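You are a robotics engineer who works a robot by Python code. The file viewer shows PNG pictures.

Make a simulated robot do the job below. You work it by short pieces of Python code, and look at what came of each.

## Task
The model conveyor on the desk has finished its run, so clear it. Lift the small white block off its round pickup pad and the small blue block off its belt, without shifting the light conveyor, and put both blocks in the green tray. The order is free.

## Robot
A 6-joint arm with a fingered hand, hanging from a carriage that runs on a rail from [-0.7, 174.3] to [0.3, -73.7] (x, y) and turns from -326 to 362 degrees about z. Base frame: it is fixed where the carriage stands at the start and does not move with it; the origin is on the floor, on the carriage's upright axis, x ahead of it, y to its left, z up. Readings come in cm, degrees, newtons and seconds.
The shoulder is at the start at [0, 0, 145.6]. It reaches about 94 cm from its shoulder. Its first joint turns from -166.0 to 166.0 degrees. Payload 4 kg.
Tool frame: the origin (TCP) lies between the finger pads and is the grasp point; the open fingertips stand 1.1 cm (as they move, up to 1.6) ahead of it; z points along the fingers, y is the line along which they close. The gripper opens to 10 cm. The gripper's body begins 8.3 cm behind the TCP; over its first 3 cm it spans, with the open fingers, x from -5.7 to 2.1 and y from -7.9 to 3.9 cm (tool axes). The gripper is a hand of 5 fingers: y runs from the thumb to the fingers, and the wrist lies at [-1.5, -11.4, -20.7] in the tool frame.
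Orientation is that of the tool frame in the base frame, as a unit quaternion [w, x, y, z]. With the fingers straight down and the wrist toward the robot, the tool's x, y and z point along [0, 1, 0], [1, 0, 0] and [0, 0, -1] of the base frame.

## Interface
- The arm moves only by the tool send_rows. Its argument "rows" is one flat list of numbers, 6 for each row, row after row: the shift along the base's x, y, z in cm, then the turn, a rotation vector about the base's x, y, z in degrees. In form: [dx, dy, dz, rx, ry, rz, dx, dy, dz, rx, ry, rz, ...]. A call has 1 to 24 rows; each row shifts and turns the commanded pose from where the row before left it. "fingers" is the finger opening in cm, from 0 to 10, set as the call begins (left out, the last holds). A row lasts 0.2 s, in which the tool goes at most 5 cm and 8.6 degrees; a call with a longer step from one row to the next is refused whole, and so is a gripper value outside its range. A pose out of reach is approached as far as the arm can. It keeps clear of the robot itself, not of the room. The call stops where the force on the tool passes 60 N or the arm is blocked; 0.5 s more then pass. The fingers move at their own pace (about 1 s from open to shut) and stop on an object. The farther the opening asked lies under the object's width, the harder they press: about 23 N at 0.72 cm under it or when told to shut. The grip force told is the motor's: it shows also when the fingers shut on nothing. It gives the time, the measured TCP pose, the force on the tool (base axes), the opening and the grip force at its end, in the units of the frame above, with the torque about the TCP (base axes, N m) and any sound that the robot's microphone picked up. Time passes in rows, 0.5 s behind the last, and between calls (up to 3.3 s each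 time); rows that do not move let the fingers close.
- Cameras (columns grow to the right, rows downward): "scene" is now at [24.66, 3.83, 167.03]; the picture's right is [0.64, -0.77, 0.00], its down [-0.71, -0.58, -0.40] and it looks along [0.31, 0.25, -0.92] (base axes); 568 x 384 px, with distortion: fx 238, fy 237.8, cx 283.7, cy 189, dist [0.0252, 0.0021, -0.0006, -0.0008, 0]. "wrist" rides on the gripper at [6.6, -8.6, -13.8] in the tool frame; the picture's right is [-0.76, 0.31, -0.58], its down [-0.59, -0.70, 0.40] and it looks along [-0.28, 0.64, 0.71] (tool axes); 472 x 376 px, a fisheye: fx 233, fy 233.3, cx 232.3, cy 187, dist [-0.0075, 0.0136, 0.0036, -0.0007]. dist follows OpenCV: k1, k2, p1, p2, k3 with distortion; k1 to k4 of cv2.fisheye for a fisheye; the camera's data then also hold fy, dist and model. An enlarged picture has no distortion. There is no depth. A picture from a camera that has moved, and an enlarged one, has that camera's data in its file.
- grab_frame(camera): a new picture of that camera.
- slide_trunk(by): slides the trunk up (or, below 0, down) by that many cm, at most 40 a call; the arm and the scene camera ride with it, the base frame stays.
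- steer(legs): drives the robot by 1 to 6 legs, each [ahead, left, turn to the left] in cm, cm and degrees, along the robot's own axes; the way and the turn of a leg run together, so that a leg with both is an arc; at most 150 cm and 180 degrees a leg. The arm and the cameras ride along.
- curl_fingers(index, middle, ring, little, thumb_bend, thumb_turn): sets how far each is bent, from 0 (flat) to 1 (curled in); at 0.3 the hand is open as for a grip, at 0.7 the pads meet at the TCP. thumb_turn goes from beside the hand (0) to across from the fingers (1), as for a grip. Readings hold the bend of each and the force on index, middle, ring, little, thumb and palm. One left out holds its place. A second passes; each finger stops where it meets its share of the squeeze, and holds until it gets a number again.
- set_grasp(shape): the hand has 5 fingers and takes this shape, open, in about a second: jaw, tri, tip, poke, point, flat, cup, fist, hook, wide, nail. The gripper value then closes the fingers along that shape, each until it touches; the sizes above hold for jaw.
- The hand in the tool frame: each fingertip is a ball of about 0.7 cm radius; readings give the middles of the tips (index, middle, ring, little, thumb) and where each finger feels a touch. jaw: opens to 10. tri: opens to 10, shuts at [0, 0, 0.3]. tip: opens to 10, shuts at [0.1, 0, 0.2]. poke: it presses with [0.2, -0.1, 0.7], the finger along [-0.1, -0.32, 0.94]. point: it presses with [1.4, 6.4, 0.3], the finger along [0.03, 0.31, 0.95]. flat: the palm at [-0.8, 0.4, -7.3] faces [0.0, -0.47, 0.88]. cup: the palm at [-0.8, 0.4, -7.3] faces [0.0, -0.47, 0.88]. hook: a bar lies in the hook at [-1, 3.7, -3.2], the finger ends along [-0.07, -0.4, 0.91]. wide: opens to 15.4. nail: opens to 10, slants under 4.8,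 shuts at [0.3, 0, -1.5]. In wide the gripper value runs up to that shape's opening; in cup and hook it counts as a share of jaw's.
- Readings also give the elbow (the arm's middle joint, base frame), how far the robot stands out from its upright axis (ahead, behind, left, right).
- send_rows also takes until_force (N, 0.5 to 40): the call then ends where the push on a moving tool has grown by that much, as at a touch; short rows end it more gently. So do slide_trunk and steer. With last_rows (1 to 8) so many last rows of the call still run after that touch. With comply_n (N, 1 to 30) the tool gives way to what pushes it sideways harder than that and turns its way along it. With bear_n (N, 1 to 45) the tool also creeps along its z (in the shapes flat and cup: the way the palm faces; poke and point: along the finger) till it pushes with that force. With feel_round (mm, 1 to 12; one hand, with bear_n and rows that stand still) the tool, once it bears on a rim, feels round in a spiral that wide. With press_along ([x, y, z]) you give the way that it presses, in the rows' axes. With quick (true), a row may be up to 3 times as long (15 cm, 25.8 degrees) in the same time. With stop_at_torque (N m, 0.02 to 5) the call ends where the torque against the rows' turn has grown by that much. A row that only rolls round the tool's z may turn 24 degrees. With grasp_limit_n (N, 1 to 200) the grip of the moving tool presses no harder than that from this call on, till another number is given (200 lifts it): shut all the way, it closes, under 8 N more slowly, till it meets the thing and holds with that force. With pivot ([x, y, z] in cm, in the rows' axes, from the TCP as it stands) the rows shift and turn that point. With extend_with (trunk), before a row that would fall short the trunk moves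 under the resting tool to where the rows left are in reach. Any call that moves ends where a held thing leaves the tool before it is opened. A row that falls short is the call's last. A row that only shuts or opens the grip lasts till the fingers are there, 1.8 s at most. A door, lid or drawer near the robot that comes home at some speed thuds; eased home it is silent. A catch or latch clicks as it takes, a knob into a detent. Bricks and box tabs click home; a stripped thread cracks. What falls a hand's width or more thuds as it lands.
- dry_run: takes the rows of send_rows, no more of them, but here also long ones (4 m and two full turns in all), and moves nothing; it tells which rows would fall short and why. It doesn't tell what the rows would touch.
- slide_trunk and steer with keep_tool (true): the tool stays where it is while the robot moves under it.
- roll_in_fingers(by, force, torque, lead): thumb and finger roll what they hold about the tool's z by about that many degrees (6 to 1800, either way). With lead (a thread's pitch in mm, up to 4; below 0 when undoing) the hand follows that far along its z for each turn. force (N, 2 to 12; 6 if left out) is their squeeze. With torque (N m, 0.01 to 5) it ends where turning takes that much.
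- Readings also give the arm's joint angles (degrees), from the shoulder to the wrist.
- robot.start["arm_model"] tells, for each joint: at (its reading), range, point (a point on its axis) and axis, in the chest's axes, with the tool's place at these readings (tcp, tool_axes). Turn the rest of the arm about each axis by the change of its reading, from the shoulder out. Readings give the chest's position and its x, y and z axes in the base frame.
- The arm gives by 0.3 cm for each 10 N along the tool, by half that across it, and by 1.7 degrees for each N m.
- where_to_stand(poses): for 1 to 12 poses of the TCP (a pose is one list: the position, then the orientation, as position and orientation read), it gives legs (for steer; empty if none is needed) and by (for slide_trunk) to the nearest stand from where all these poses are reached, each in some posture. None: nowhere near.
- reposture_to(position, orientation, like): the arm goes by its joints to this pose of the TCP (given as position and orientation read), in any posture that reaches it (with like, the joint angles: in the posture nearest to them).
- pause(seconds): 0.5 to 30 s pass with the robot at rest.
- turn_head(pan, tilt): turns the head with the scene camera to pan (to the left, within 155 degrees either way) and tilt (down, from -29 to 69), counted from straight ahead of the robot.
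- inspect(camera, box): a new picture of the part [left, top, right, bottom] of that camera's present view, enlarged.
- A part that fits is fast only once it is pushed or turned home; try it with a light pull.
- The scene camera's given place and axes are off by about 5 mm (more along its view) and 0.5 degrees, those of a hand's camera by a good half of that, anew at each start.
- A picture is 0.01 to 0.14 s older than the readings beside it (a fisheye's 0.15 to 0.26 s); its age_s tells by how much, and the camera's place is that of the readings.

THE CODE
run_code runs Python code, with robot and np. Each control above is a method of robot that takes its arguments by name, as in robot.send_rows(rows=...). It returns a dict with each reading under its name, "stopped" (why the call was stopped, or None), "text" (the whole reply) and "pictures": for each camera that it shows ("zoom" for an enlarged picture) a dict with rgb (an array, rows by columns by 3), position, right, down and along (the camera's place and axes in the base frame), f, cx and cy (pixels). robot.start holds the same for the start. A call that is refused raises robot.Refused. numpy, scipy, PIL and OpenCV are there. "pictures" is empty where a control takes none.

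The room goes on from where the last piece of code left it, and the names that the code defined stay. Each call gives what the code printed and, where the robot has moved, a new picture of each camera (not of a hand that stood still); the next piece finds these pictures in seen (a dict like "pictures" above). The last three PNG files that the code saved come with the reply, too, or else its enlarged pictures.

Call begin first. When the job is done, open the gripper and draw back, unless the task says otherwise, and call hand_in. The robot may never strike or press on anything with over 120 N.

Request:
begin()

```text
The code runs in /workdir/runs/start0.
time_s: 0.0
position: [41.45, 51.81, 107.45]
orientation: [-0.001, 0.707, 0.707, 0.001]
ft_force: [0.3, 0.3, -0.3]
torque: [-0.01, 0.0, 0.02]
gripper_width: 10.0
gripper_force: 0.0
shape: jaw
bend: [0.3, 0.3, 0.3, 0.3, 0.3, 0.98]
finger forces: [0.0, 0.0, 0.1, 0.0, 0.0, 0.0]
fingertips: [[0.56, 5.45, -0.06], [-1.09, 5.68, 0.43], [-2.76, 5.64, -0.02], [-4.31, 5.29, -2.13], [-0.04, -5.79, 0.33]]
joint angles: [-66.8, 53.1, 0.0, 49.0, 83.4, -56.2, -20.3]
elbow: [12.54, 29.32, 126.27]
trunk travel left (down, up): [-56.9, 3.1]
robot x, y, heading: [-0.28, 0.02, -0.0]
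stands out: [48.5, 9.4, 60.3, 9.8]
chest position: [-0.04, 0.06, 145.63]
chest axes: [[1.0, 0.0, 0.0], [0.0, 1.0, 0.0], [0.0, 0.0, 1.0]]
head pan, tilt: [39.4, 66.4]
at 0 s; pictures: scene, wrist
```

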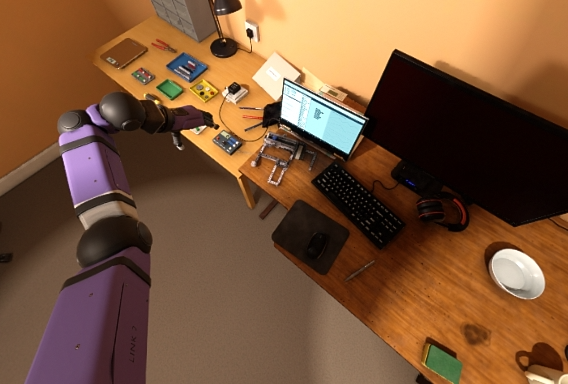

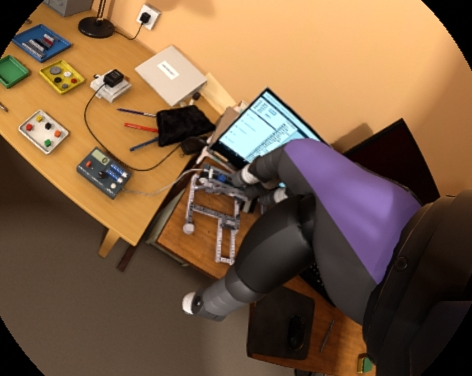

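```python
import json
print({k:v for k,v in robot.start.items() if k not in('pictures','text')})
for k,p in robot.start['pictures'].items():
    print(k,{a:(b if a!='rgb' else b.shape) for a,b in p.items()})
from PIL import Image
r=robot.inspect(camera='scene',box=[235,115,335,195])
Image.fromarray(r['pictures']['zoom']['rgb']).save('a.png')
print({a:(b if a!='rgb' else b.shape) for a,b in r['pictures']['zoom'].items()})
r=robot.inspect(camera='wrist',box=[165,150,285,280])
Image.fromarray(r['pictures']['zoom']['rgb']).save('b.png')
print({a:(b if a!='rgb' else b.shape) for a,b in r['pictures']['zoom'].items()})
r=robot.inspect(camera='scene',box=[110,30,270,160])
Image.fromarray(r['pictures']['zoom']['rgb']).save('c.png')
```

```text
{'stopped': None, 'time_s': 0.0, 'position': [41.45, 51.81, 107.45], 'orientation': [-0.001, 0.707, 0.707, 0.001], 'ft_force': [0.3, 0.3, -0.3], 'torque': [-0.01, 0.0, 0.02], 'gripper_width': 10.0, 'gripper_force': 0.0, 'shape': 'jaw', 'bend': [0.3, 0.3, 0.3, 0.3, 0.3, 0.98], 'finger forces': [0.0, 0.0, 0.1, 0.0, 0.0, 0.0], 'fingertips': [[0.56, 5.45, -0.06], [-1.09, 5.68, 0.43], [-2.76, 5.64, -0.02], [-4.31, 5.29, -2.13], [-0.04, -5.79, 0.33]], 'joint angles': [-66.8, 53.1, 0.0, 49.0, 83.4, -56.2, -20.3], 'elbow': [12.54, 29.32, 126.27], 'trunk travel left (down, up)': [-56.9, 3.1], 'robot x, y, heading': [-0.28, 0.02, -0.0], 'stands out': [48.5, 9.4, 60.3, 9.8], 'chest position': [-0.04, 0.06, 145.63], 'chest axes': [[1.0, 0.0, 0.0], [0.0, 1.0, 0.0], [0.0, 0.0, 1.0]], 'head pan, tilt': [39.4, 66.4], 'arm_model': {'at': [-66.82, 53.14, 0.0, 48.97, 83.38, -56.16, -20.26], 'range': [[-164.0, 164.0], [-66.0, 124.0], [0.0, 0.0], [2.0, 147.0], [-84.0, 84.0], [-115.0, 115.0], [-172.0, 172.0]], 'point': [[0.0, 0.0, 10.28], [0.0, 0.0, 0.0], [3.51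, 8.19, -6.68], [12.58, 29.37, -19.26], [22.5, 52.53, -17.69], [29.98, 50.29, -17.5], [34.19, 50.29, -23.09]], 'axis': [[0.0, 0.0, -1.0], [0.9192, -0.3937, 0.0], [0.0, 0.0, 0.0], [0.9192, -0.3937, 0.0], [0.0826, 0.1928, -0.9778], [-0.2765, -0.9382, -0.2083], [0.6018, 0.0, -0.7987]], 'slides': [False, False, False, False, False, False, False], 'tcp': [41.4, 51.79, -38.2], 'tool_axes': [[-0.0001, 1.0, 0.0], [1.0, 0.0001, 0.0], [0.0, 0.0, -1.0]]}}
scene {'position': array([ 24.66,   3.83, 167.03]), 'right': array([ 0.635 , -0.7725,  0.    ]), 'down': array([-0.7079, -0.5818, -0.4005]), 'along': array([ 0.3094,  0.2543, -0.9163]), 'f': 238.0, 'cx': 283.7, 'cy': 189.0, 'fy': 237.8, 'dist': array([ 0.0252,  0.0021, -0.0006, -0.0008,  0.    ]), 'model': 'radial', 'age_s': 0.04, 'rgb': (384, 568, 3)}
wrist {'position': array([ 32.75,  58.56, 121.25]), 'right': array([ 0.3077, -0.7581,  0.575 ]), 'down': array([-0.7036, -0.5881, -0.3989]), 'along': array([ 0.6406, -0.2818, -0.7144]), 'f': 233.0, 'cx': 232.3, 'cy': 187.0, 'fy': 233.3, 'dist': array([-0.0075,  0.0136,  0.0036, -0.0007]), 'model': 'fisheye', 'age_s': 0.221, 'rgb': (376, 472, 3)}
{'position': array([ 24.66,   3.83, 167.03]), 'right': array([ 0.635 , -0.7725,  0.    ]), 'down': array([-0.7079, -0.5818, -0.4005]), 'along': array([ 0.3094,  0.2543, -0.9163]), 'f': 1141.8, 'cx': 277.7, 'cy': 354.2, 'age_s': 0.04, 'rgb': (383, 568, 3)}
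{'position': array([ 32.75,  58.56, 121.25]), 'right': array([ 0.3077, -0.7581,  0.575 ]), 'down': array([-0.7036, -0.5881, -0.3989]), 'along': array([ 0.6406, -0.2818, -0.7144]), 'f': 787.1, 'cx': 263.8, 'cy': 129.4, 'age_s': 0.221, 'rgb': (472, 472, 3)}
at 0 s; pictures: a.png, b.png, c.png
```

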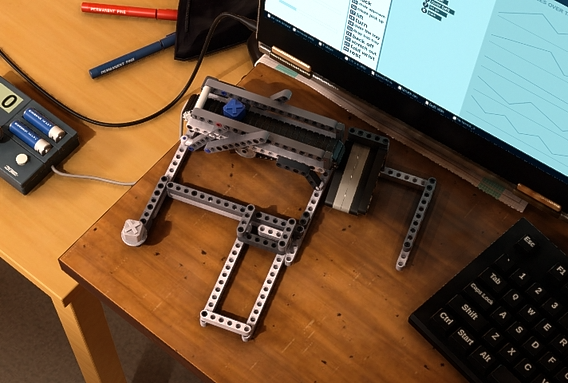

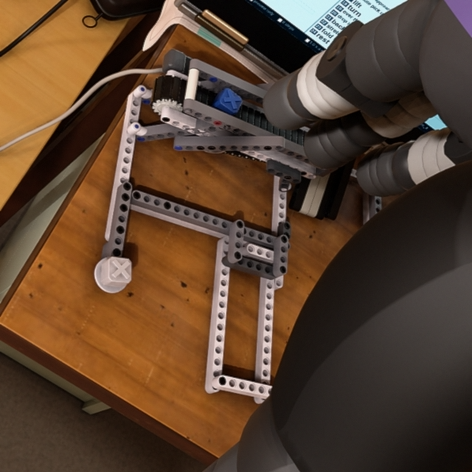

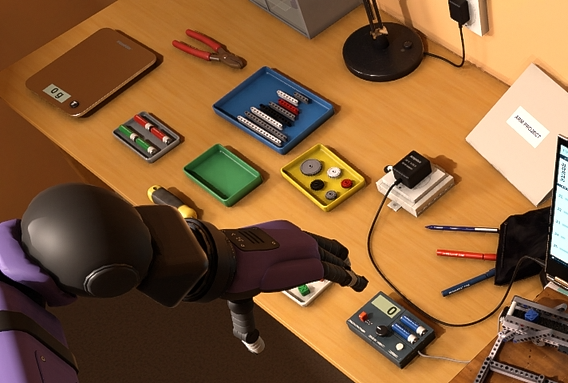

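```python
import cv2
from scipy.spatial.transform import Rotation as Rot
def ray(p,u,v):
    if 'dist' in p and p.get('model'):
        K=np.array([[p['f'],0,p['cx']],[0,p.get('fy',p['f']),p['cy']],[0,0,1.]])
        pt=np.array([[[u,v]]],float)
        if p['model']=='fisheye': x,y=cv2.fisheye.undistortPoints(pt,K,np.array(p['dist'],float))[0,0]
        else: x,y=cv2.undistortPoints(pt,K,np.array(p['dist'],float))[0,0]
    else:
        x,y=(u-p['cx'])/p['f'],(v-p['cy'])/p['f']
    d=x*np.array(p['right'])+y*np.array(p['down'])+np.array(p['along'])
    return np.array(p['position'],float),d/np.linalg.norm(d)
def proj(p,X):
    d=np.array(X,float)-p['position']
    c=np.array([d@p['right'],d@p['down'],d@p['along']])
    if 'dist' in p and p.get('model'):
        K=np.array([[p['f'],0,p['cx']],[0,p.get('fy',p['f']),p['cy']],[0,0,1.]])
        if p['model']=='fisheye': return cv2.fisheye.projectPoints(c.reshape(1,1,3),np.zeros(3),np.zeros(3),K,np.array(p['dist'],float))[0][0,0]
        return cv2.projectPoints(c.reshape(1,1,3),np.zeros(3),np.zeros(3),K,np.array(p['dist'],float))[0][0,0]
    return np.array([p['cx']+p['f']*c[0]/c[2],p['cy']+p['f']*c[1]/c[2]])
def tri(*obs):
    A=np.zeros((3,3));b=np.zeros(3);rs=[]
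    for p,u,v in obs:
        o,d=ray(p,u,v);M=np.eye(3)-np.outer(d,d);A+=M;b+=M@o;rs.append((o,M))
    X=np.linalg.solve(A,b)
    return X.round(2),[round(float(np.linalg.norm(M@(X-o))),2) for o,M in rs]
def onz(p,u,v,z):
    o,d=ray(p,u,v);return (o+d*(z-o[2])/d[2]).round(2)
def zoom(cam,box,name=None):
    p=robot.inspect(camera=cam,box=[int(round(b)) for b in box])['pictures']['zoom']
    if name: Image.fromarray(p['rgb']).save(name)
    return p
def zoomat(cam,pic,X,half=30,name=None):
    u,v=proj(pic,X);h,w=pic['rgb'].shape[:2]
    hw=half*w/h if cam=='scene' else half
    return zoom(cam,[max(0,u-hw),max(0,v-half),min(w,u+hw),min(h,v+half)],name)
S0=zoom('scene',[235,115,335,195]);W0=zoom('wrist',[165,150,285,280]);S0b=zoom('scene',[110,30,270,160])
print('white',tri((S0,133,229),(W0,119,270)))
print('blue',tri((S0,234,105),(W0,230,99)))
print('desk corner',tri((S0,59,260),(W0,0,322)))
print('foot',tri((S0,204,317),(W0,214,381)))
s=robot.start['pictures']['scene'];w=robot.start['pictures']['wrist']
print('tray',tri((s,170,90),(w,11,71)))
print('tray y',tri((s,204,91),(w,62,76)))
Sa=zoom('scene',[240,125,305,170],'a.png')
Wa=zoom('wrist',[175,160,245,240],'b.png')
```

```text
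white (array([55.74, 46.42, 77.39]), [0.4, 0.4])
blue (array([69.68, 46.09, 81.13]), [0.51, 0.51])
desk corner (array([49.96, 50.67, 74.95]), [0.35, 0.35])
foot (array([53.85, 36.52, 75.38]), [0.37, 0.37])
tray (array([ 66.03, 121.83,  63.26]), [0.34, 0.34])
tray y (array([ 78.58, 107.91,  61.99]), [0.28, 0.28])
at 0 s; pictures: a.png, b.png
```

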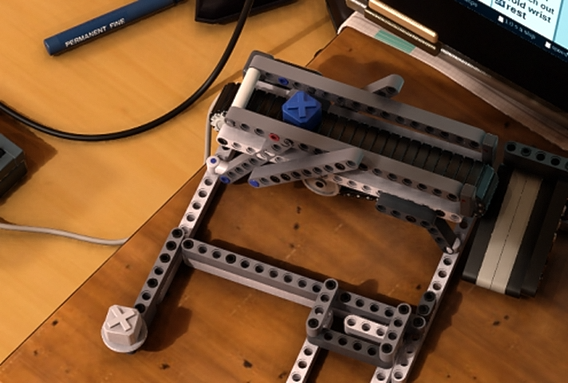

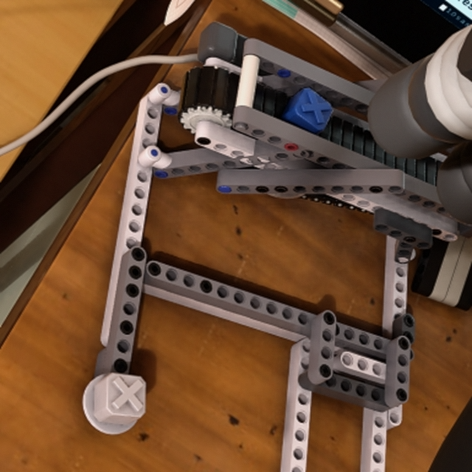

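```python
state={'pos':np.array(robot.start['position']),'q':robot.start['orientation']}
def R_of(q): return Rot.from_quat([q[1],q[2],q[3],q[0]])
def q_of(R): x,y,z,w=R.as_quat(); return [w,x,y,z]
last=robot.start
def show(r,keys=('stopped','position','orientation','ft_force','gripper_width','gripper_force','finger forces','fingertips','joint angles')):
    print({k:r.get(k) for k in keys})
    if 'sound' in r['text'].lower() or 'short' in r['text'].lower(): print(r['text'])
def mkrows(p,R=None,step=3.0,astep=6.0,frm=None):
    r0=frm or last
    p0=np.array(r0['position']);R0=R_of(r0['orientation'])
    d=np.array(p,float)-p0
    rv=np.zeros(3) if R is None else (R*R0.inv()).as_rotvec(degrees=True)
    n=int(max(1,np.ceil(np.linalg.norm(d)/step),np.ceil(np.linalg.norm(rv)/astep)))
    return [list(d/n)+list(rv/n)]*n
def go(p,R=None,step=3.0,astep=6.0,**kw):
    global last
    rows=mkrows(p,R,step,astep)
    for i in range(0,len(rows),24):
        last=robot.send_rows(rows=[float(x) for r in rows[i:i+24] for x in r],**kw)
        if last['stopped']: break
    return last
def dry(p,R=None):
    rows=mkrows(p,R,step=20,astep=30)
    return robot.dry_run(rows=[float(x) for r in rows for x in r])['text']
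Rdown=Rot.from_matrix(np.array([[0,1,0],[1,0,0],[0,0,-1.]]).T)
print(dry([50,46,95],Rdown))
r=go([50,46,95],Rdown);print(r['text'])
```

```text
every row is in reach
fingertips at the last pose, as now bent (base frame): [[55.4, 46.6, 94.9], [55.6, 44.9, 94.6], [55.6, 43.2, 95.0], [55.2, 41.7, 97.1], [44.1, 46.0, 94.7]]
time_s: 1.7
position: [49.99, 45.93, 94.87]
orientation: [-0.001, 0.707, 0.707, 0.0]
ft_force: [0.8, -0.3, -0.6]
torque: [0.0, 0.0, -0.01]
gripper_width: 10.0
gripper_force: 0.1
shape: jaw
bend: [0.3, 0.3, 0.3, 0.3, 0.3, 0.98]
finger forces: [0.0, 0.0, 0.0, 0.0, 0.1, 0.0]
fingertips: [[0.56, 5.45, -0.06], [-1.09, 5.68, 0.43], [-2.76, 5.64, -0.02], [-4.31, 5.29, -2.13], [-0.04, -5.79, 0.33]]
joint angles: [-54.8, 45.3, 0.0, 39.2, 49.4, -49.7, 6.9]
elbow: [16.62, 23.83, 122.31]
joints allow a turn about the tool's z of: [10.0, -80.0]
trunk travel left (down, up): [-56.9, 3.1]
robot x, y, heading: [-0.28, 0.02, -0.0]
stands out: [57.1, 9.9, 54.4, 10.0]
chest position: [-0.04, 0.06, 145.63]
chest axes: [[1.0, 0.0001, -0.0001], [-0.0001, 1.0, 0.0], [0.0001, 0.0, 1.0]]
head pan, tilt: [39.4, 66.4]
at 2 s; pictures: scene, wrist
```

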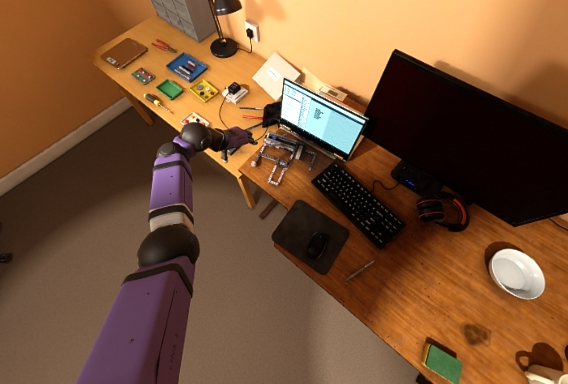

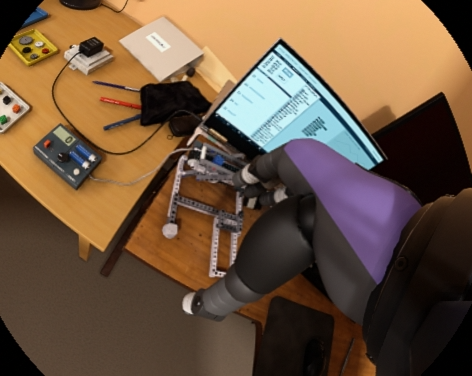

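```python
w1=seen['wrist'];s1=seen['scene']
W1a=zoom('wrist',[140,190,210,260],'a.png')
W1b=zoom('wrist',[175,130,245,200],'b.png')
S1=zoom('scene',[215,110,315,180],'c.png')
print(w1['position'])
```

```text
[ 41.38  52.54 108.69]
at 2 s; pictures: a.png, b.png, c.png
```

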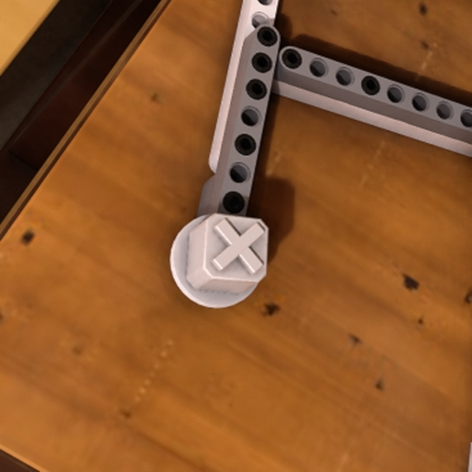

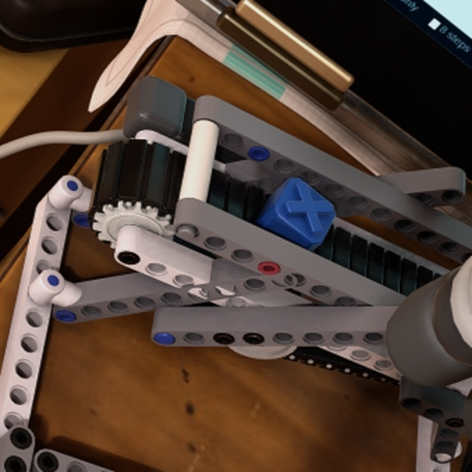

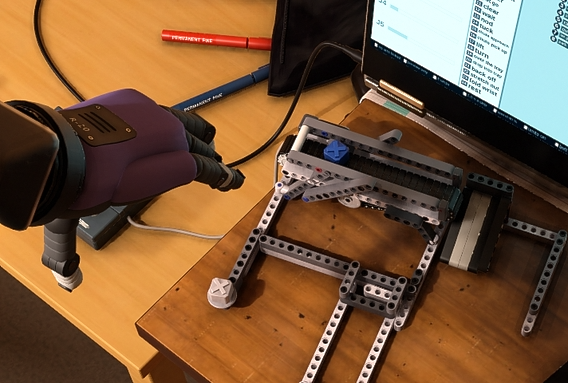

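```python
print('scr TL',tri((s1,284,78),(w1,280,39),(w,267,87)))
print('scr TR',tri((s1,369,119),(w1,388,160)))
print('hinge',tri((S1,380,93),(W1b,252,13)), tri((S1,421,113),(W1b,343,82)))
print('white',tri((S1,221,286),(W1a,238,246),(Sa,121,320),(Wa,126,395)), tri((W1a,238,246),(Wa,126,395)))
print('blue',tri((S1,337,149),(W1b,305,207),(Sa,302,105),(Wa,313,107)), tri((W1b,305,207),(Wa,313,107)))
r=go([58,56,93],Rdown);show(r)
w2=robot.grab_frame(camera='wrist')['pictures']['wrist']
W2a=zoomat('wrist',w2,[55.7,46.4,77],35,'a.png')
W2b=zoomat('wrist',w2,[69.7,46.1,81],35,'b.png')
```

```text
scr TL (array([83.5 , 51.9 , 99.44]), [0.28, 0.26, 0.12])
scr TR (array([86.52, 16.04, 99.89]), [0.49, 0.49])
hinge (array([78.99, 49.15, 76.9 ]), [0.07, 0.07]) (array([79.9 , 45.4 , 76.38]), [0.07, 0.07])
white (array([55.73, 46.35, 77.85]), [0.45, 0.29, 0.31, 0.55]) (array([57.92, 45.01, 72.48]), [0.05, 0.05])
blue (array([69.64, 45.93, 81.21]), [0.42, 0.39, 0.41, 0.49]) (array([69.43, 45.74, 80.87]), [0.16, 0.16])
{'stopped': None, 'position': [51.81, 48.27, 94.5], 'orientation': [-0.001, 0.707, 0.707, 0.001], 'ft_force': [0.2, 0.4, 0.6], 'gripper_width': 10.0, 'gripper_force': 0.1, 'finger forces': [0.0, 0.0, 0.0, 0.1, 0.1, 0.0], 'fingertips': [[0.56, 5.45, -0.06], [-1.09, 5.68, 0.43], [-2.76, 5.64, -0.02], [-4.31, 5.29, -2.13], [-0.04, -5.79, 0.33]], 'joint angles': [-53.7, 59.9, 0.0, 8.1, 37.6, -37.4, 22.3]}
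time_s: 2.8
position: [51.81, 48.27, 94.5]
orientation: [-0.001, 0.707, 0.707, 0.001]
ft_force: [0.2, 0.4, 0.6]
torque: [-0.01, 0.02, 0.01]
gripper_width: 10.0
gripper_force: 0.1
shape: jaw
bend: [0.3, 0.3, 0.3, 0.3, 0.3, 0.98]
finger forces: [0.0, 0.0, 0.0, 0.1, 0.1, 0.0]
fingertips: [[0.56, 5.45, -0.06], [-1.09, 5.68, 0.43], [-2.76, 5.64, -0.02], [-4.31, 5.29, -2.13], [-0.04, -5.79, 0.33]]
joint angles: [-53.7, 59.9, 0.0, 8.1, 37.6, -37.4, 22.3]
elbow: [20.3, 27.23, 130.1]
out of reach, approached as far as the arm can: row 2 (row 2: the arm is stretched; short by 2.4 cm and 0.0 degrees)
joints allow a turn about the tool's z of: [0.0, 0.0]
trunk travel left (down, up): [-56.9, 3.1]
robot x, y, heading: [-0.28, 0.02, -0.0]
stands out: [58.8, 9.9, 56.7, 9.9]
chest position: [0.05, 0.02, 145.67]
chest axes: [[1.0, 0.0, 0.0], [0.0, 1.0, 0.0], [0.0, 0.0, 1.0]]
head pan, tilt: [39.4, 66.4]
at 3 s; pictures: scene, wrist, a.png, b.png
```

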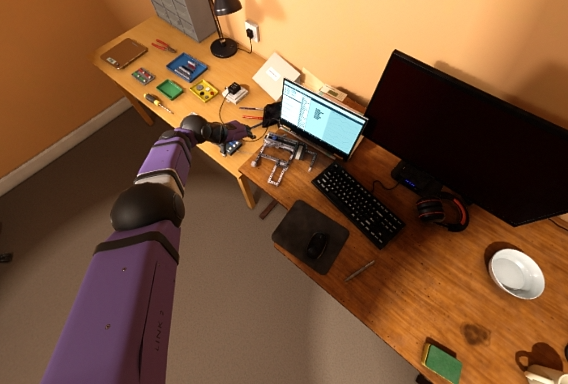

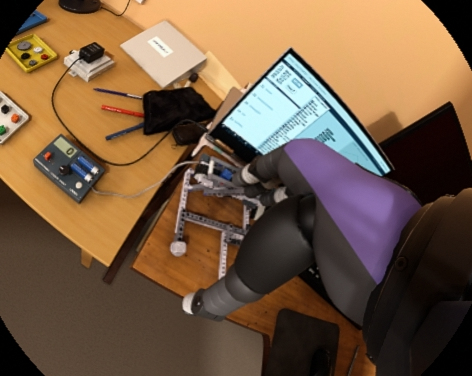

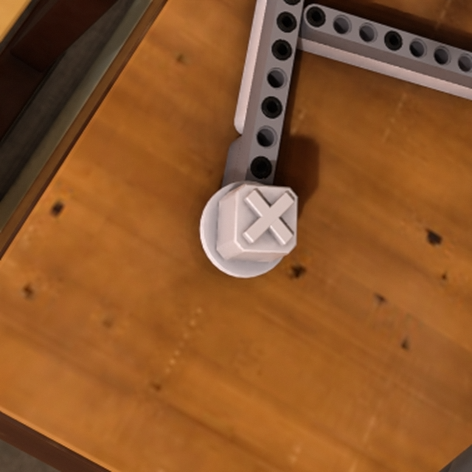

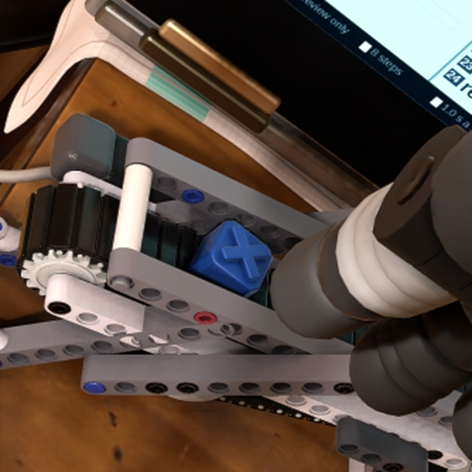

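```python
r=go([47,44,99],Rdown);show(r)
last=robot.steer(legs=[[0,28,0]],keep_tool=True);print(last['text'])
last=robot.slide_trunk(by=-22,keep_tool=True);print(last['text'])
```

```text
{'stopped': None, 'position': [46.86, 43.95, 98.86], 'orientation': [-0.001, 0.707, 0.707, 0.001], 'ft_force': [0.1, 0.3, -0.4], 'gripper_width': 10.0, 'gripper_force': 0.1, 'finger forces': [0.0, 0.0, 0.0, 0.1, 0.1, 0.0], 'fingertips': [[0.56, 5.45, -0.06], [-1.09, 5.68, 0.43], [-2.76, 5.64, -0.02], [-4.31, 5.29, -2.13], [-0.04, -5.79, 0.33]], 'joint angles': [-57.8, 39.6, 0.0, 58.1, 67.4, -56.5, -11.8]}
time_s: 10.6
position: [46.77, 44.04, 98.9]
orientation: [0.002, 0.707, 0.707, -0.003]
ft_force: [0.4, 0.4, -0.2]
torque: [0.0, 0.01, -0.02]
gripper_width: 10.0
gripper_force: 0.0
shape: jaw
bend: [0.3, 0.3, 0.3, 0.3, 0.3, 0.98]
finger forces: [0.0, 0.1, 0.0, 0.0, 0.1, 0.1]
fingertips: [[0.56, 5.45, -0.06], [-1.09, 5.68, 0.43], [-2.76, 5.64, -0.02], [-4.31, 5.29, -2.13], [-0.04, -5.79, 0.33]]
joint angles: [-34.0, 13.8, 0.0, 104.1, 79.1, -69.7, -50.3]
elbow: [10.31, 35.05, 110.64]
trunk travel left (down, up): [-57.0, 3.0]
robot x, y, heading: [-0.1, 27.62, 0.0]
stands out: [54.0, 9.8, 26.5, 9.8]
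chest position: [-0.13, 27.95, 145.7]
chest axes: [[1.0, 0.0, 0.0], [0.0, 1.0, 0.0], [0.0, 0.0, 1.0]]
head pan, tilt: [39.4, 66.4]
time_s: 11.3
position: [46.61, 44.01, 98.96]
orientation: [0.002, 0.707, 0.707, -0.003]
ft_force: [-0.2, -0.6, 0.2]
torque: [0.01, 0.0, -0.02]
gripper_width: 10.0
gripper_force: 0.0
shape: jaw
bend: [0.3, 0.3, 0.3, 0.3, 0.3, 0.98]
finger forces: [0.0, 0.0, 0.0, 0.1, 0.0, 0.0]
fingertips: [[0.56, 5.45, -0.06], [-1.09, 5.68, 0.43], [-2.76, 5.64, -0.02], [-4.31, 5.29, -2.13], [-0.04, -5.79, 0.33]]
joint angles: [-34.1, 14.9, 0.0, 104.6, 83.6, -69.9, -55.0]
elbow: [10.87, 35.41, 110.01]
out of reach, approached as far as the arm can: row 1
trunk travel left (down, up): [-56.2, 3.8]
robot x, y, heading: [-0.1, 27.63, 0.0]
stands out: [53.9, 9.8, 26.8, 9.8]
chest position: [-0.13, 28.04, 144.83]
chest axes: [[1.0, 0.0, -0.0001], [0.0, 1.0, 0.0], [0.0001, 0.0, 1.0]]
head pan, tilt: [39.4, 66.4]
at 11 s; pictures: scene, wrist
```

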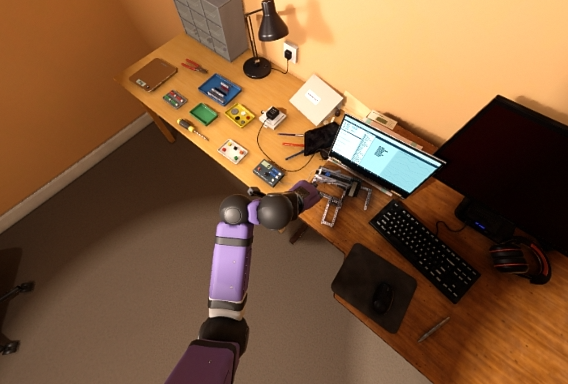

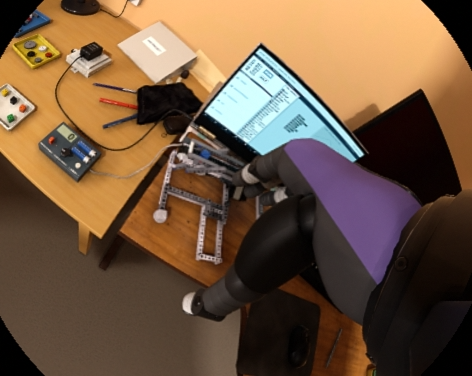

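```python
s3=seen['scene'];w3=seen['wrist']
print('tray',tri((s,170,90),(s3,204,113),(w,11,71)))
am=robot.start['arm_model']
AT=np.array(am['at']);PT=np.array(am['point']);AX=np.array(am['axis']);RG=np.array(am['range'])
T0=np.array(am['tcp']);RT0=np.array(am['tool_axes']).T
def fk(q,allp=False):
    R=np.eye(3);t=np.zeros(3);pts=[]
    for i in range(7):
        pts.append(R@PT[i]+t)
        if i==2: continue
        Ri=Rot.from_rotvec(AX[i]/np.linalg.norm(AX[i])*np.radians(q[i]-AT[i])).as_matrix()
        t=R@(PT[i]-Ri@PT[i])+t;R=R@Ri
    if allp: return R@T0+t,R@RT0,np.array(pts)
    return R@T0+t,R@RT0
print(fk(last['joint angles'])[0]+last['chest position'],last['position'])
from scipy.optimize import least_squares
idx=[0,1,3,4,5,6]
def ik(p,R,chest,q0=None,n=8):
    Rm=R.as_matrix();sols=[]
    def f(x):
        q=np.zeros(7);q[idx]=x;P,M=fk(q)
        return np.r_[P+chest-np.array(p),20*Rot.from_matrix(M@Rm.T).as_rotvec()]
    rng=np.random.default_rng(0)
    st=[np.clip(np.array(q0)[idx],RG[idx,0]+.1,RG[idx,1]-.1)] if q0 is not None else [np.array([0,40,50,a,b,c]) for a in(-50,50) for b in(-60,60) for c in(-90,90)]
    for x0 in st:
        o=least_squares(f,x0.astype(float),bounds=(RG[idx,0],RG[idx,1]),xtol=1e-4,ftol=1e-6,max_nfev=40)
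        if o.cost<0.01 and not any(np.abs(o.x-s_).max()<3 for s_ in sols): sols.append(o.x.round(0))
    return sols
def Rtool(yaw,tiltx=0,tilty=0):
    # yaw: direction of tool y in the base (deg from +x); then lean about base y (fingers forward) and base x
    R=Rot.from_euler('z',yaw,degrees=True)*Rdown
    return Rot.from_euler('y',-tiltx,degrees=True)*Rot.from_euler('x',tilty,degrees=True)*R
print(Rtool(90,20).as_matrix().round(2))
G3=zoom('scene',[170,85,260,145],'a.png')
S3=zoom('scene',[300,155,390,215],'b.png')
last=robot.set_grasp(shape='tip');print(last['text'])
```

```text
tray (array([ 67.29, 124.42,  61.05]), [0.4, 0.34, 0.47])
[46.70826182 44.00958281 98.67950215] [46.61, 44.01, 98.96]
[[-0.94  0.    0.34]
 [ 0.    1.   -0.  ]
 [-0.34  0.   -0.94]]
time_s: 12.2
position: [46.65, 44.02, 99.01]
orientation: [0.002, 0.707, 0.707, -0.003]
ft_force: [0.3, -0.1, 0.2]
torque: [0.0, 0.03, 0.01]
gripper_width: 9.98
gripper_force: 0.0
shape: tip
bend: [0.3, 0.87, 0.91, 0.92, 0.29, 0.98]
finger forces: [0.0, 0.0, 0.0, 0.0, 0.0, 0.0]
fingertips: [[-0.07, 5.48, -0.08], [-0.85, -0.91, -2.62], [-2.35, -1.45, -3.6], [-3.53, -1.42, -4.24], [-0.04, -5.79, 0.33]]
joint angles: [-34.1, 15.0, 0.0, 104.5, 83.6, -69.9, -55.0]
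elbow: [10.8, 35.26, 109.83]
trunk travel left (down, up): [-56.2, 3.8]
robot x, y, heading: [-0.1, 27.63, 0.0]
stands out: [53.3, 9.8, 26.8, 9.8]
chest position: [-0.12, 28.04, 144.86]
chest axes: [[1.0, 0.0, 0.0], [0.0, 1.0, 0.0], [0.0, 0.0, 1.0]]
head pan, tilt: [39.4, 66.4]
at 12 s; pictures: scene, wrist, a.png, b.png
```

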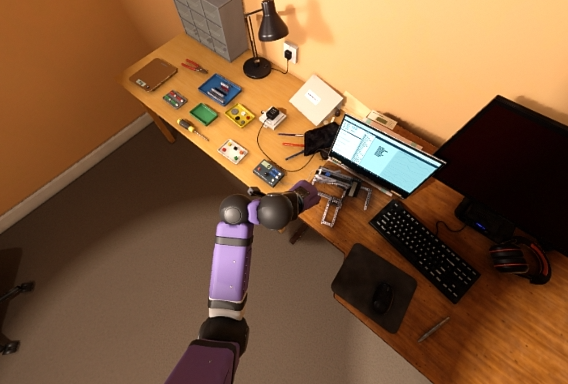

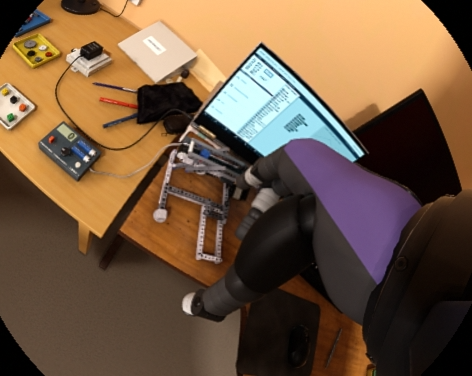

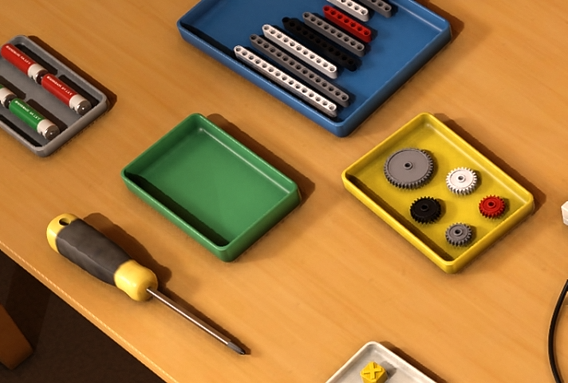

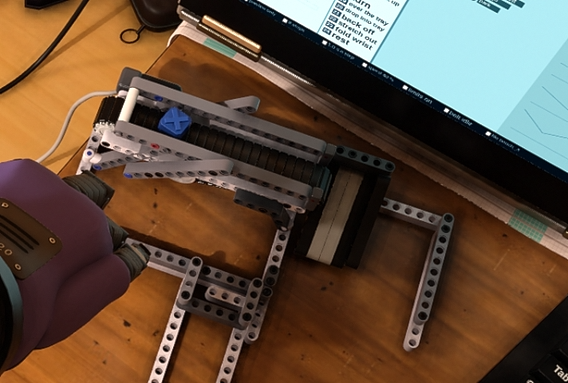

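```python
import time
t0=time.time()
for name,p,R in [('white0',[55.7,46.4,77],Rtool(0)),('blue90/10',[69.6,46,80.5],Rtool(90,10)),('blue90/20',[69.6,46,80.5],Rtool(90,20)),('blue-90/10',[69.6,46,80.5],Rtool(-90,10)),('blue0',[69.6,46,80.5],Rtool(0))]:
    for cy in (35,46,57):
        for cz in (135,120,105):
            print(name,cy,cz,[list(map(int,x)) for x in ik(p,R,np.array([0,cy,cz]),q0=[0,40,0,50,0,-50,0] )])
print(time.time()-t0)
```

```text
white0 35 135 [[-15, 14, 79, 16, -56, -1]]
white0 35 120 [[-21, 23, 95, 64, -76, -46]]
white0 35 105 [[-9, 31, 111, -21, -105, 27]]
white0 46 135 [[2, 12, 82, -2, -56, 0]]
white0 46 120 [[5, 16, 102, -20, -81, 16]]
white0 46 105 [[1, 29, 113, 2, -105, -3]]
white0 57 135 [[19, 15, 77, -20, -55, 1]]
white0 57 120 [[24, 24, 94, -66, -74, 46]]
white0 57 105 [[11, 31, 109, 25, -106, -34]]
blue90/10 35 135 []
blue90/10 35 120 []
blue90/10 35 105 []
blue90/10 46 135 []
blue90/10 46 120 []
blue90/10 46 105 []
blue90/10 57 135 []
blue90/10 57 120 []
blue90/10 57 105 []
blue90/20 35 135 []
blue90/20 35 120 [[6, 71, 3, -58, -42, -51]]
blue90/20 35 105 [[7, 78, 20, -81, -50, -20]]
blue90/20 46 135 []
blue90/20 46 120 []
blue90/20 46 105 []
blue90/20 57 135 []
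blue90/20 57 120 []
blue90/20 57 105 []
blue-90/10 35 135 []
blue-90/10 35 120 []
blue-90/10 35 105 []
blue-90/10 46 135 []
blue-90/10 46 120 []
blue-90/10 46 105 []
blue-90/10 57 135 []
blue-90/10 57 120 []
blue-90/10 57 105 []
blue0 35 135 [[-10, 41, 42, 9, -45, 2]]
blue0 35 120 [[-12, 41, 68, 23, -71, -12]]
blue0 35 105 []
blue0 46 135 [[2, 38, 46, -1, -47, 0]]
blue0 46 120 [[2, 39, 71, -4, -73, 2]]
blue0 46 105 [[0, 49, 80, 8, -92, -8]]
blue0 57 135 [[14, 43, 38, -11, -44, -3]]
blue0 57 120 [[16, 43, 65, -27, -69, 13]]
blue0 57 105 []
2.935023784637451
at 12 s; pictures: none, as the robot has not moved
```

```python
r=go([50,40,96],Rdown);show(r)
last=robot.steer(legs=[[0,14,0]],keep_tool=True);show(last)
last=robot.slide_trunk(by=-10,keep_tool=True);show(last)
print(last['chest position'])
views=[]
def snap(tag):
    wp=robot.grab_frame(camera='wrist')['pictures']['wrist']
    A=zoomat('wrist',wp,[55.7,46.4,77],35,f'w_{tag}.png')
    B=zoomat('wrist',wp,[69.6,46,80.5],35,f'b_{tag}.png')
    return wp,A,B
r=go([60,54,92],Rdown);show(r)
robot.pause(seconds=0.5)
w4,W4a,W4b=snap('4')
last=robot.turn_head(pan=0,tilt=55)
```

```text
{'stopped': None, 'position': [50.38, 39.95, 95.77], 'orientation': [0.002, 0.706, 0.708, 0.001], 'ft_force': [0.4, -0.1, 0.2], 'gripper_width': 9.98, 'gripper_force': 0.2, 'finger forces': [0.1, 0.0, 0.0, 0.1, 0.1, 0.0], 'fingertips': [[-0.07, 5.48, -0.08], [-0.94, -1.13, -3.19], [-2.44, -1.75, -4.08], [-3.28, -1.54, -4.94], [-0.04, -5.79, 0.33]], 'joint angles': [-22.9, 9.8, 0.0, 101.0, 44.8, -70.5, -24.6]}
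{'stopped': None, 'position': [50.36, 39.6, 95.82], 'orientation': [0.002, 0.708, 0.706, 0.002], 'ft_force': [0.0, -0.6, -0.8], 'gripper_width': 9.98, 'gripper_force': 0.1, 'finger forces': [0.0, 0.0, 0.0, 0.0, 0.1, 0.1], 'fingertips': [[-0.07, 5.48, -0.08], [-0.94, -1.13, -3.19], [-2.44, -1.75, -4.08], [-3.41, -1.6, -4.95], [-0.04, -5.79, 0.33]], 'joint angles': [8.8, 5.7, 0.0, 105.1, -18.6, -73.0, 10.7]}
{'stopped': None, 'position': [50.33, 39.63, 95.81], 'orientation': [0.002, 0.708, 0.706, 0.001], 'ft_force': [-0.1, -0.6, -0.6], 'gripper_width': 9.98, 'gripper_force': 0.0, 'finger forces': [0.0, 0.0, 0.0, 0.0, 0.1, 0.0], 'fingertips': [[-0.07, 5.48, -0.08], [-0.94, -1.13, -3.19], [-2.44, -1.75, -4.08], [-3.3, -1.62, -4.92], [-0.04, -5.79, 0.33]], 'joint angles': [16.0, 14.8, 0.0, 108.0, -70.4, -79.8, 57.1]}
[-0.23, 41.89, 139.48]
{'stopped': None, 'position': [60.02, 54.13, 92.06], 'orientation': [0.0, 0.708, 0.707, 0.001], 'ft_force': [-0.8, 0.1, 0.0], 'gripper_width': 9.98, 'gripper_force': 0.0, 'finger forces': [0.1, 0.0, 0.0, 0.1, 0.0, 0.0], 'fingertips': [[-0.07, 5.48, -0.08], [-0.94, -1.13, -3.19], [-2.44, -1.75, -4.08], [-3.3, -1.62, -4.92], [-0.04, -5.79, 0.33]], 'joint angles': [-17.1, 23.4, 0.0, 83.8, 29.0, -68.8, -13.7]}
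at 23 s; pictures: scene, wrist, w_4.png, b_4.png
```

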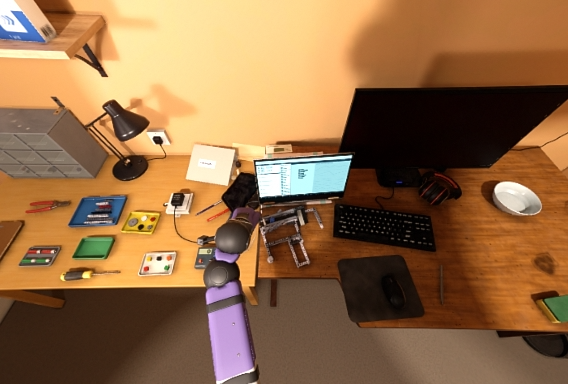

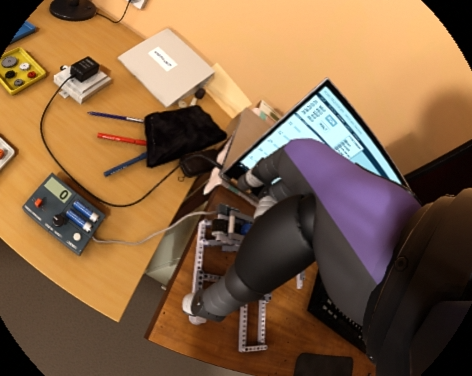

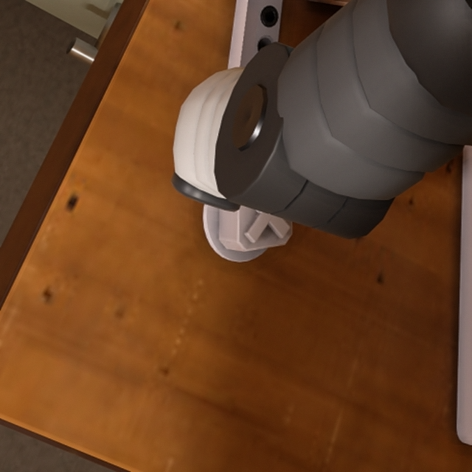

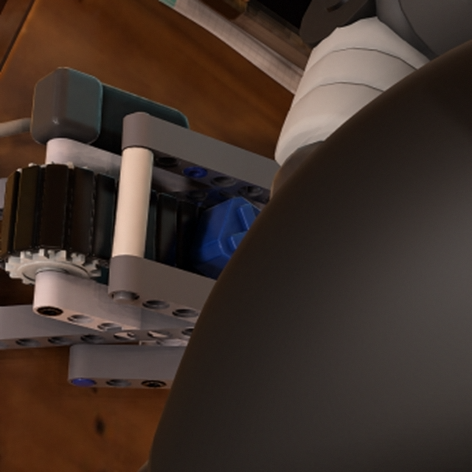

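```python
S4=zoom('scene',[250,195,340,255],'s4.png')
r=go([68,38,91],Rdown);show(r)
robot.pause(seconds=0.5)
w5,W5a,W5b=snap('5')
```

```text
{'stopped': None, 'position': [68.1, 37.87, 90.8], 'orientation': [-0.001, 0.707, 0.707, 0.001], 'ft_force': [0.6, -0.3, 0.2], 'gripper_width': 9.98, 'gripper_force': 0.0, 'finger forces': [0.0, 0.0, 0.1, 0.0, 0.0, 0.0], 'fingertips': [[-0.07, 5.48, -0.08], [-0.94, -1.13, -3.19], [-2.44, -1.75, -4.08], [-3.3, -1.62, -4.92], [-0.04, -5.79, 0.33]], 'joint angles': [6.4, 34.6, 0.0, 62.8, -8.2, -60.4, 1.8]}
at 25 s; pictures: scene, wrist, s4.png, w_5.png, b_5.png
```

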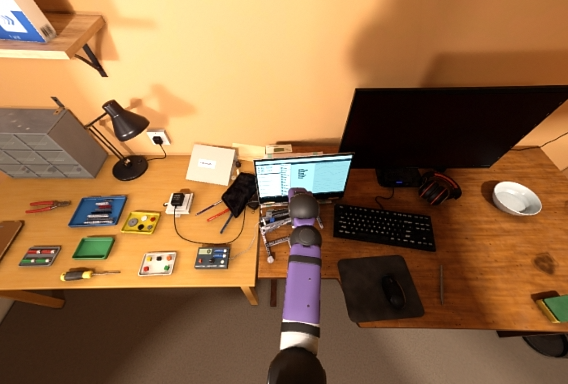

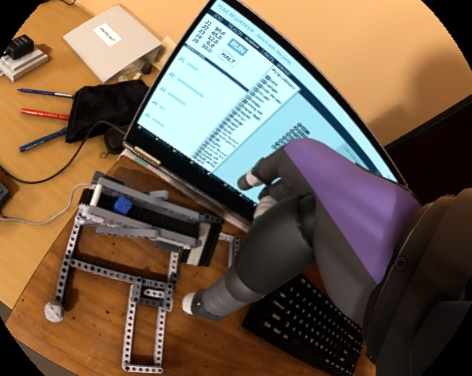

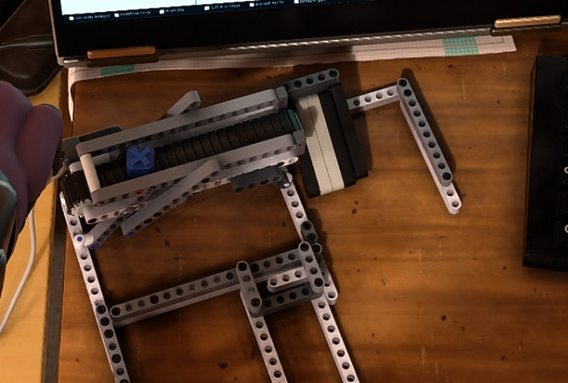

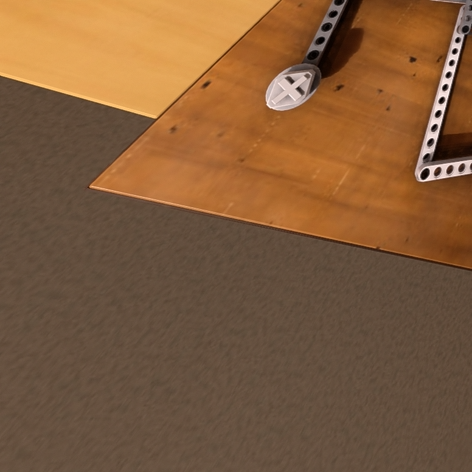

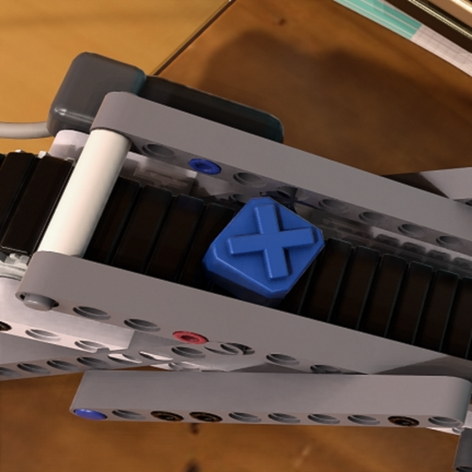

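```python
print('blue w',tri((W5b,270,241),(W1b,305,207),(W2b,240,252),(Wa,313,107)))
print('blue s',tri((S4,139,157),(S3,177,119),(Sa,302,105)))
print('red',tri((W5b,189,337),(W1b,268,268),(W2b,205,317),(Wa,291,147)))
print('bluepin far',tri((W5b,204,165),(W1b,259,154),(W2b,193,196),(W4b,195,172),(Wa,284,74)))
print('bluepin near',tri((W5b,90,414),(W1b,163,338),(W2b,93,387),(W4b,82,381),(Wa,225,188)))
print('axle near',tri((W5b,37,301),(W1b,187,232),(W2b,119,284),(W4b,122,296)))
print('white',tri((W5a,293,87),(W1a,238,246),(W2a,269,216),(Wa,126,395)))
print('knot',tri((W5a,205,85),(W1a,27,237),(W2a,57,208),(W4a,72,202)))
print('knot2',tri((W5a,413,59),(W1a,410,283),(W2a,433,237)))
r=go([72,41,89],Rdown);show(r)
robot.pause(seconds=0.5)
w6=robot.grab_frame(camera='wrist')['pictures']['wrist']
W6b=zoomat('wrist',w6,[69.6,46,80.5],35,'b_6.png')
W6c=zoomat('wrist',w6,[70.6,43,80.5],80,'c_6.png')
```

```text
blue w (array([69.31, 45.76, 81.02]), [0.1, 0.14, 0.1, 0.18])
blue s (array([69.61, 45.92, 81.78]), [0.02, 0.1, 0.11])
red (array([67.1 , 45.77, 80.71]), [0.08, 0.12, 0.11, 0.18])
bluepin far (array([69.9 , 47.52, 80.93]), [0.06, 0.14, 0.11, 0.04, 0.2])
bluepin near (array([66.07, 46.46, 77.12]), [0.12, 0.12, 0.08, 0.03, 0.16])
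axle near (array([66.34, 48.01, 80.77]), [0.08, 0.12, 0.1, 0.06])
white (array([55.65, 46.13, 77.19]), [0.1, 0.18, 0.1, 0.23])
knot (array([54.22, 50.08, 74.63]), [0.12, 0.12, 0.11, 0.06])
knot2 (array([58.8 , 40.78, 74.55]), [0.09, 0.05, 0.09])
{'stopped': None, 'position': [71.86, 40.95, 88.83], 'orientation': [0.001, 0.707, 0.708, -0.002], 'ft_force': [-0.4, 0.0, -1.2], 'gripper_width': 9.98, 'gripper_force': 0.0, 'finger forces': [0.1, 0.0, 0.0, 0.1, 0.0, 0.0], 'fingertips': [[-0.07, 5.48, -0.08], [-0.94, -1.13, -3.19], [-2.44, -1.75, -4.08], [-3.3, -1.62, -4.92], [-0.04, -5.79, 0.33]], 'joint angles': [2.2, 43.2, 0.0, 43.8, -1.8, -50.1, -0.8]}
at 26 s; pictures: scene, wrist, b_6.png, c_6.png
```

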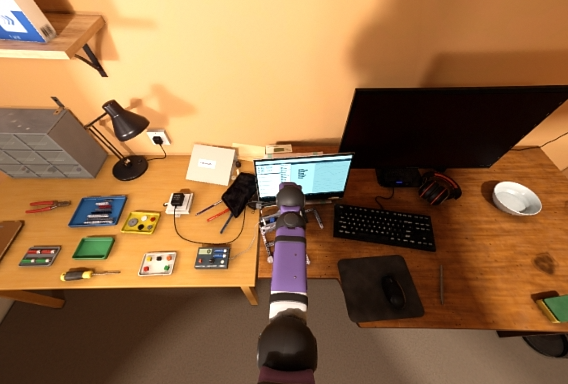

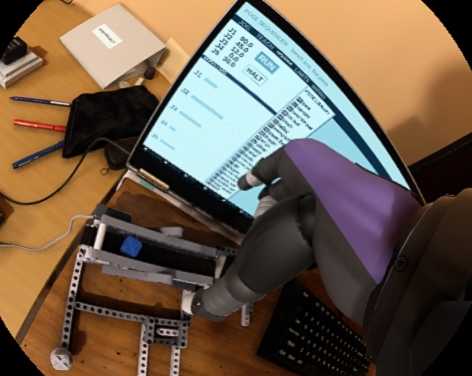

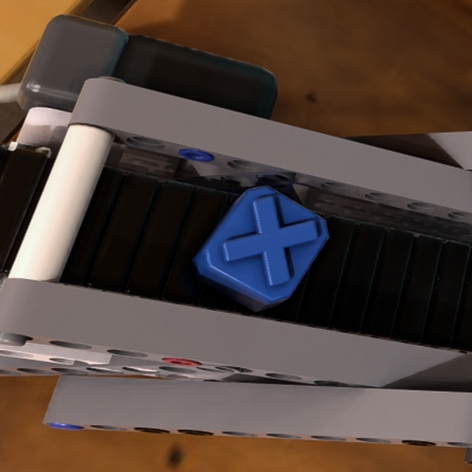

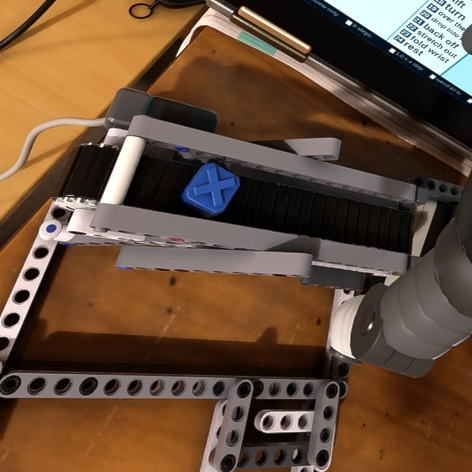

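```python
feats={
'blue':[(W5b,270,241),(W1b,305,207),(W2b,240,252),(Wa,313,107),(W6b,270,240)],
'red':[(W5b,189,337),(W1b,268,268),(W2b,205,317),(Wa,291,147),(W6b,179,362)],
'pfar':[(W5b,204,165),(W1b,259,154),(W2b,193,196),(W4b,195,172),(Wa,284,74),(W6b,196,155)],
'pnear':[(W5b,90,414),(W1b,163,338),(W2b,93,387),(W4b,82,381),(Wa,225,188),(W6b,64,426)],
'axle':[(W5b,37,301),(W1b,187,232),(W2b,119,284),(W4b,122,296)],
'white':[(W5a,293,87),(W1a,238,246),(W2a,269,216),(Wa,126,395)],
'knot':[(W5a,205,85),(W1a,27,237),(W2a,57,208),(W4a,72,202)],
'knot2':[(W5a,413,59),(W1a,410,283),(W2a,433,237)]}
def corr(p,rv,t=np.zeros(3)):
    M=np.array([p['right'],p['down'],p['along']]).T
    M2=M@Rot.from_rotvec(rv,degrees=True).as_matrix()
    q=dict(p);q['right'],q['down'],q['along']=M2.T;q['position']=np.array(p['position'])+M@t
    return q
names=list(feats)
X0=np.array([tri(*feats[n])[0] for n in names])
def res(x):
    rv=x[:3];X=x[3:].reshape(-1,3);o=[]
    for n,Xi in zip(names,X):
        for p,u,v in feats[n]:
            c,d=ray(corr(p,rv),u,v);o+=list(np.cross(d,Xi-c))
    return np.r_[o,rv*0.05]
o=least_squares(res,np.r_[0,0,0,X0.ravel()])
RV=o.x[:3];print(RV,np.sqrt(np.mean(res(np.r_[0,0,0,X0.ravel()])**2)),np.sqrt(np.mean(o.fun**2)))
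for n,X in zip(names,o.x[3:].reshape(-1,3)): print(n,X.round(2),[round(float(np.linalg.norm(np.cross(ray(corr(p,RV),u,v)[1],X-p['position']))),2) for p,u,v in feats[n]])
def ortho(p,c,z,half=4,n=640,name=None):
    g=np.linspace(half,-half,n)
    Xs,Ys=np.meshgrid(c[0]+g,c[1]+g,indexing='ij')
    d=np.stack([Xs,Ys,np.full_like(Xs,z)],-1)-p['position']
    a=d@p['along'];u=p['cx']+p['f']*(d@p['right'])/a;v=p['cy']+p['f']*(d@p['down'])/a
    im=cv2.remap(np.ascontiguousarray(p['rgb']),u.astype('f4'),v.astype('f4'),cv2.INTER_CUBIC)
    im=(255*(im/255.)**0.75).astype('u1')
    for k in range(int(np.ceil(c[0]-half)),int(c[0]+half)+1):
        r_=int((c[0]+half-k)/(2*half)*(n-1));cv2.line(im,(0,r_),(12,r_),(0,255,0),1);cv2.putText(im,str(k),(14,r_+4),0,.4,(0,255,0))
        for j in range(int(np.ceil(c[1]-half)),int(c[1]+half)+1):
            c_=int((c[1]+half-j)/(2*half)*(n-1));cv2.circle(im,(c_,r_),1,(0,255,0),-1)
    for j in range(int(np.ceil(c[1]-half)),int(c[1]+half)+1):
        c_=int((c[1]+half-j)/(2*half)*(n-1));cv2.putText(im,str(j),(c_-8,14),0,.4,(0,255,0))
    if name: Image.fromarray(im).save(name)
    return im
XX=dict(zip(names,o.x[3:].reshape(-1,3)))
ortho(corr(W6b,RV),[69,46],XX['blue'][2],name='a.png');ortho(corr(W2a,RV),[56,46],XX['white'][2],half=3,name='b.png');_=ortho(corr(W1b,RV),[69,46],XX['blue'][2],name='c.png')
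```

```text
[-0.02531891  0.63266275 -0.14950619] 0.06908930432424117 0.05296449653292572
blue [69.13 45.49 81.61] [0.09, 0.09, 0.11, 0.05, 0.06]
red [66.99 45.5  81.26] [0.07, 0.1, 0.1, 0.06, 0.09]
pfar [69.8  47.24 81.4 ] [0.06, 0.14, 0.09, 0.12, 0.06, 0.1]
pnear [66.04 46.16 77.6 ] [0.1, 0.11, 0.08, 0.11, 0.03, 0.1]
axle [66.42 47.72 81.01] [0.08, 0.15, 0.08, 0.09]
white [55.79 45.79 77.45] [0.02, 0.13, 0.08, 0.13]
knot [54.39 49.75 74.72] [0.07, 0.14, 0.09, 0.08]
knot2 [58.92 40.46 74.83] [0.02, 0.06, 0.07]
at 26 s; pictures: a.png, b.png, c.png
```

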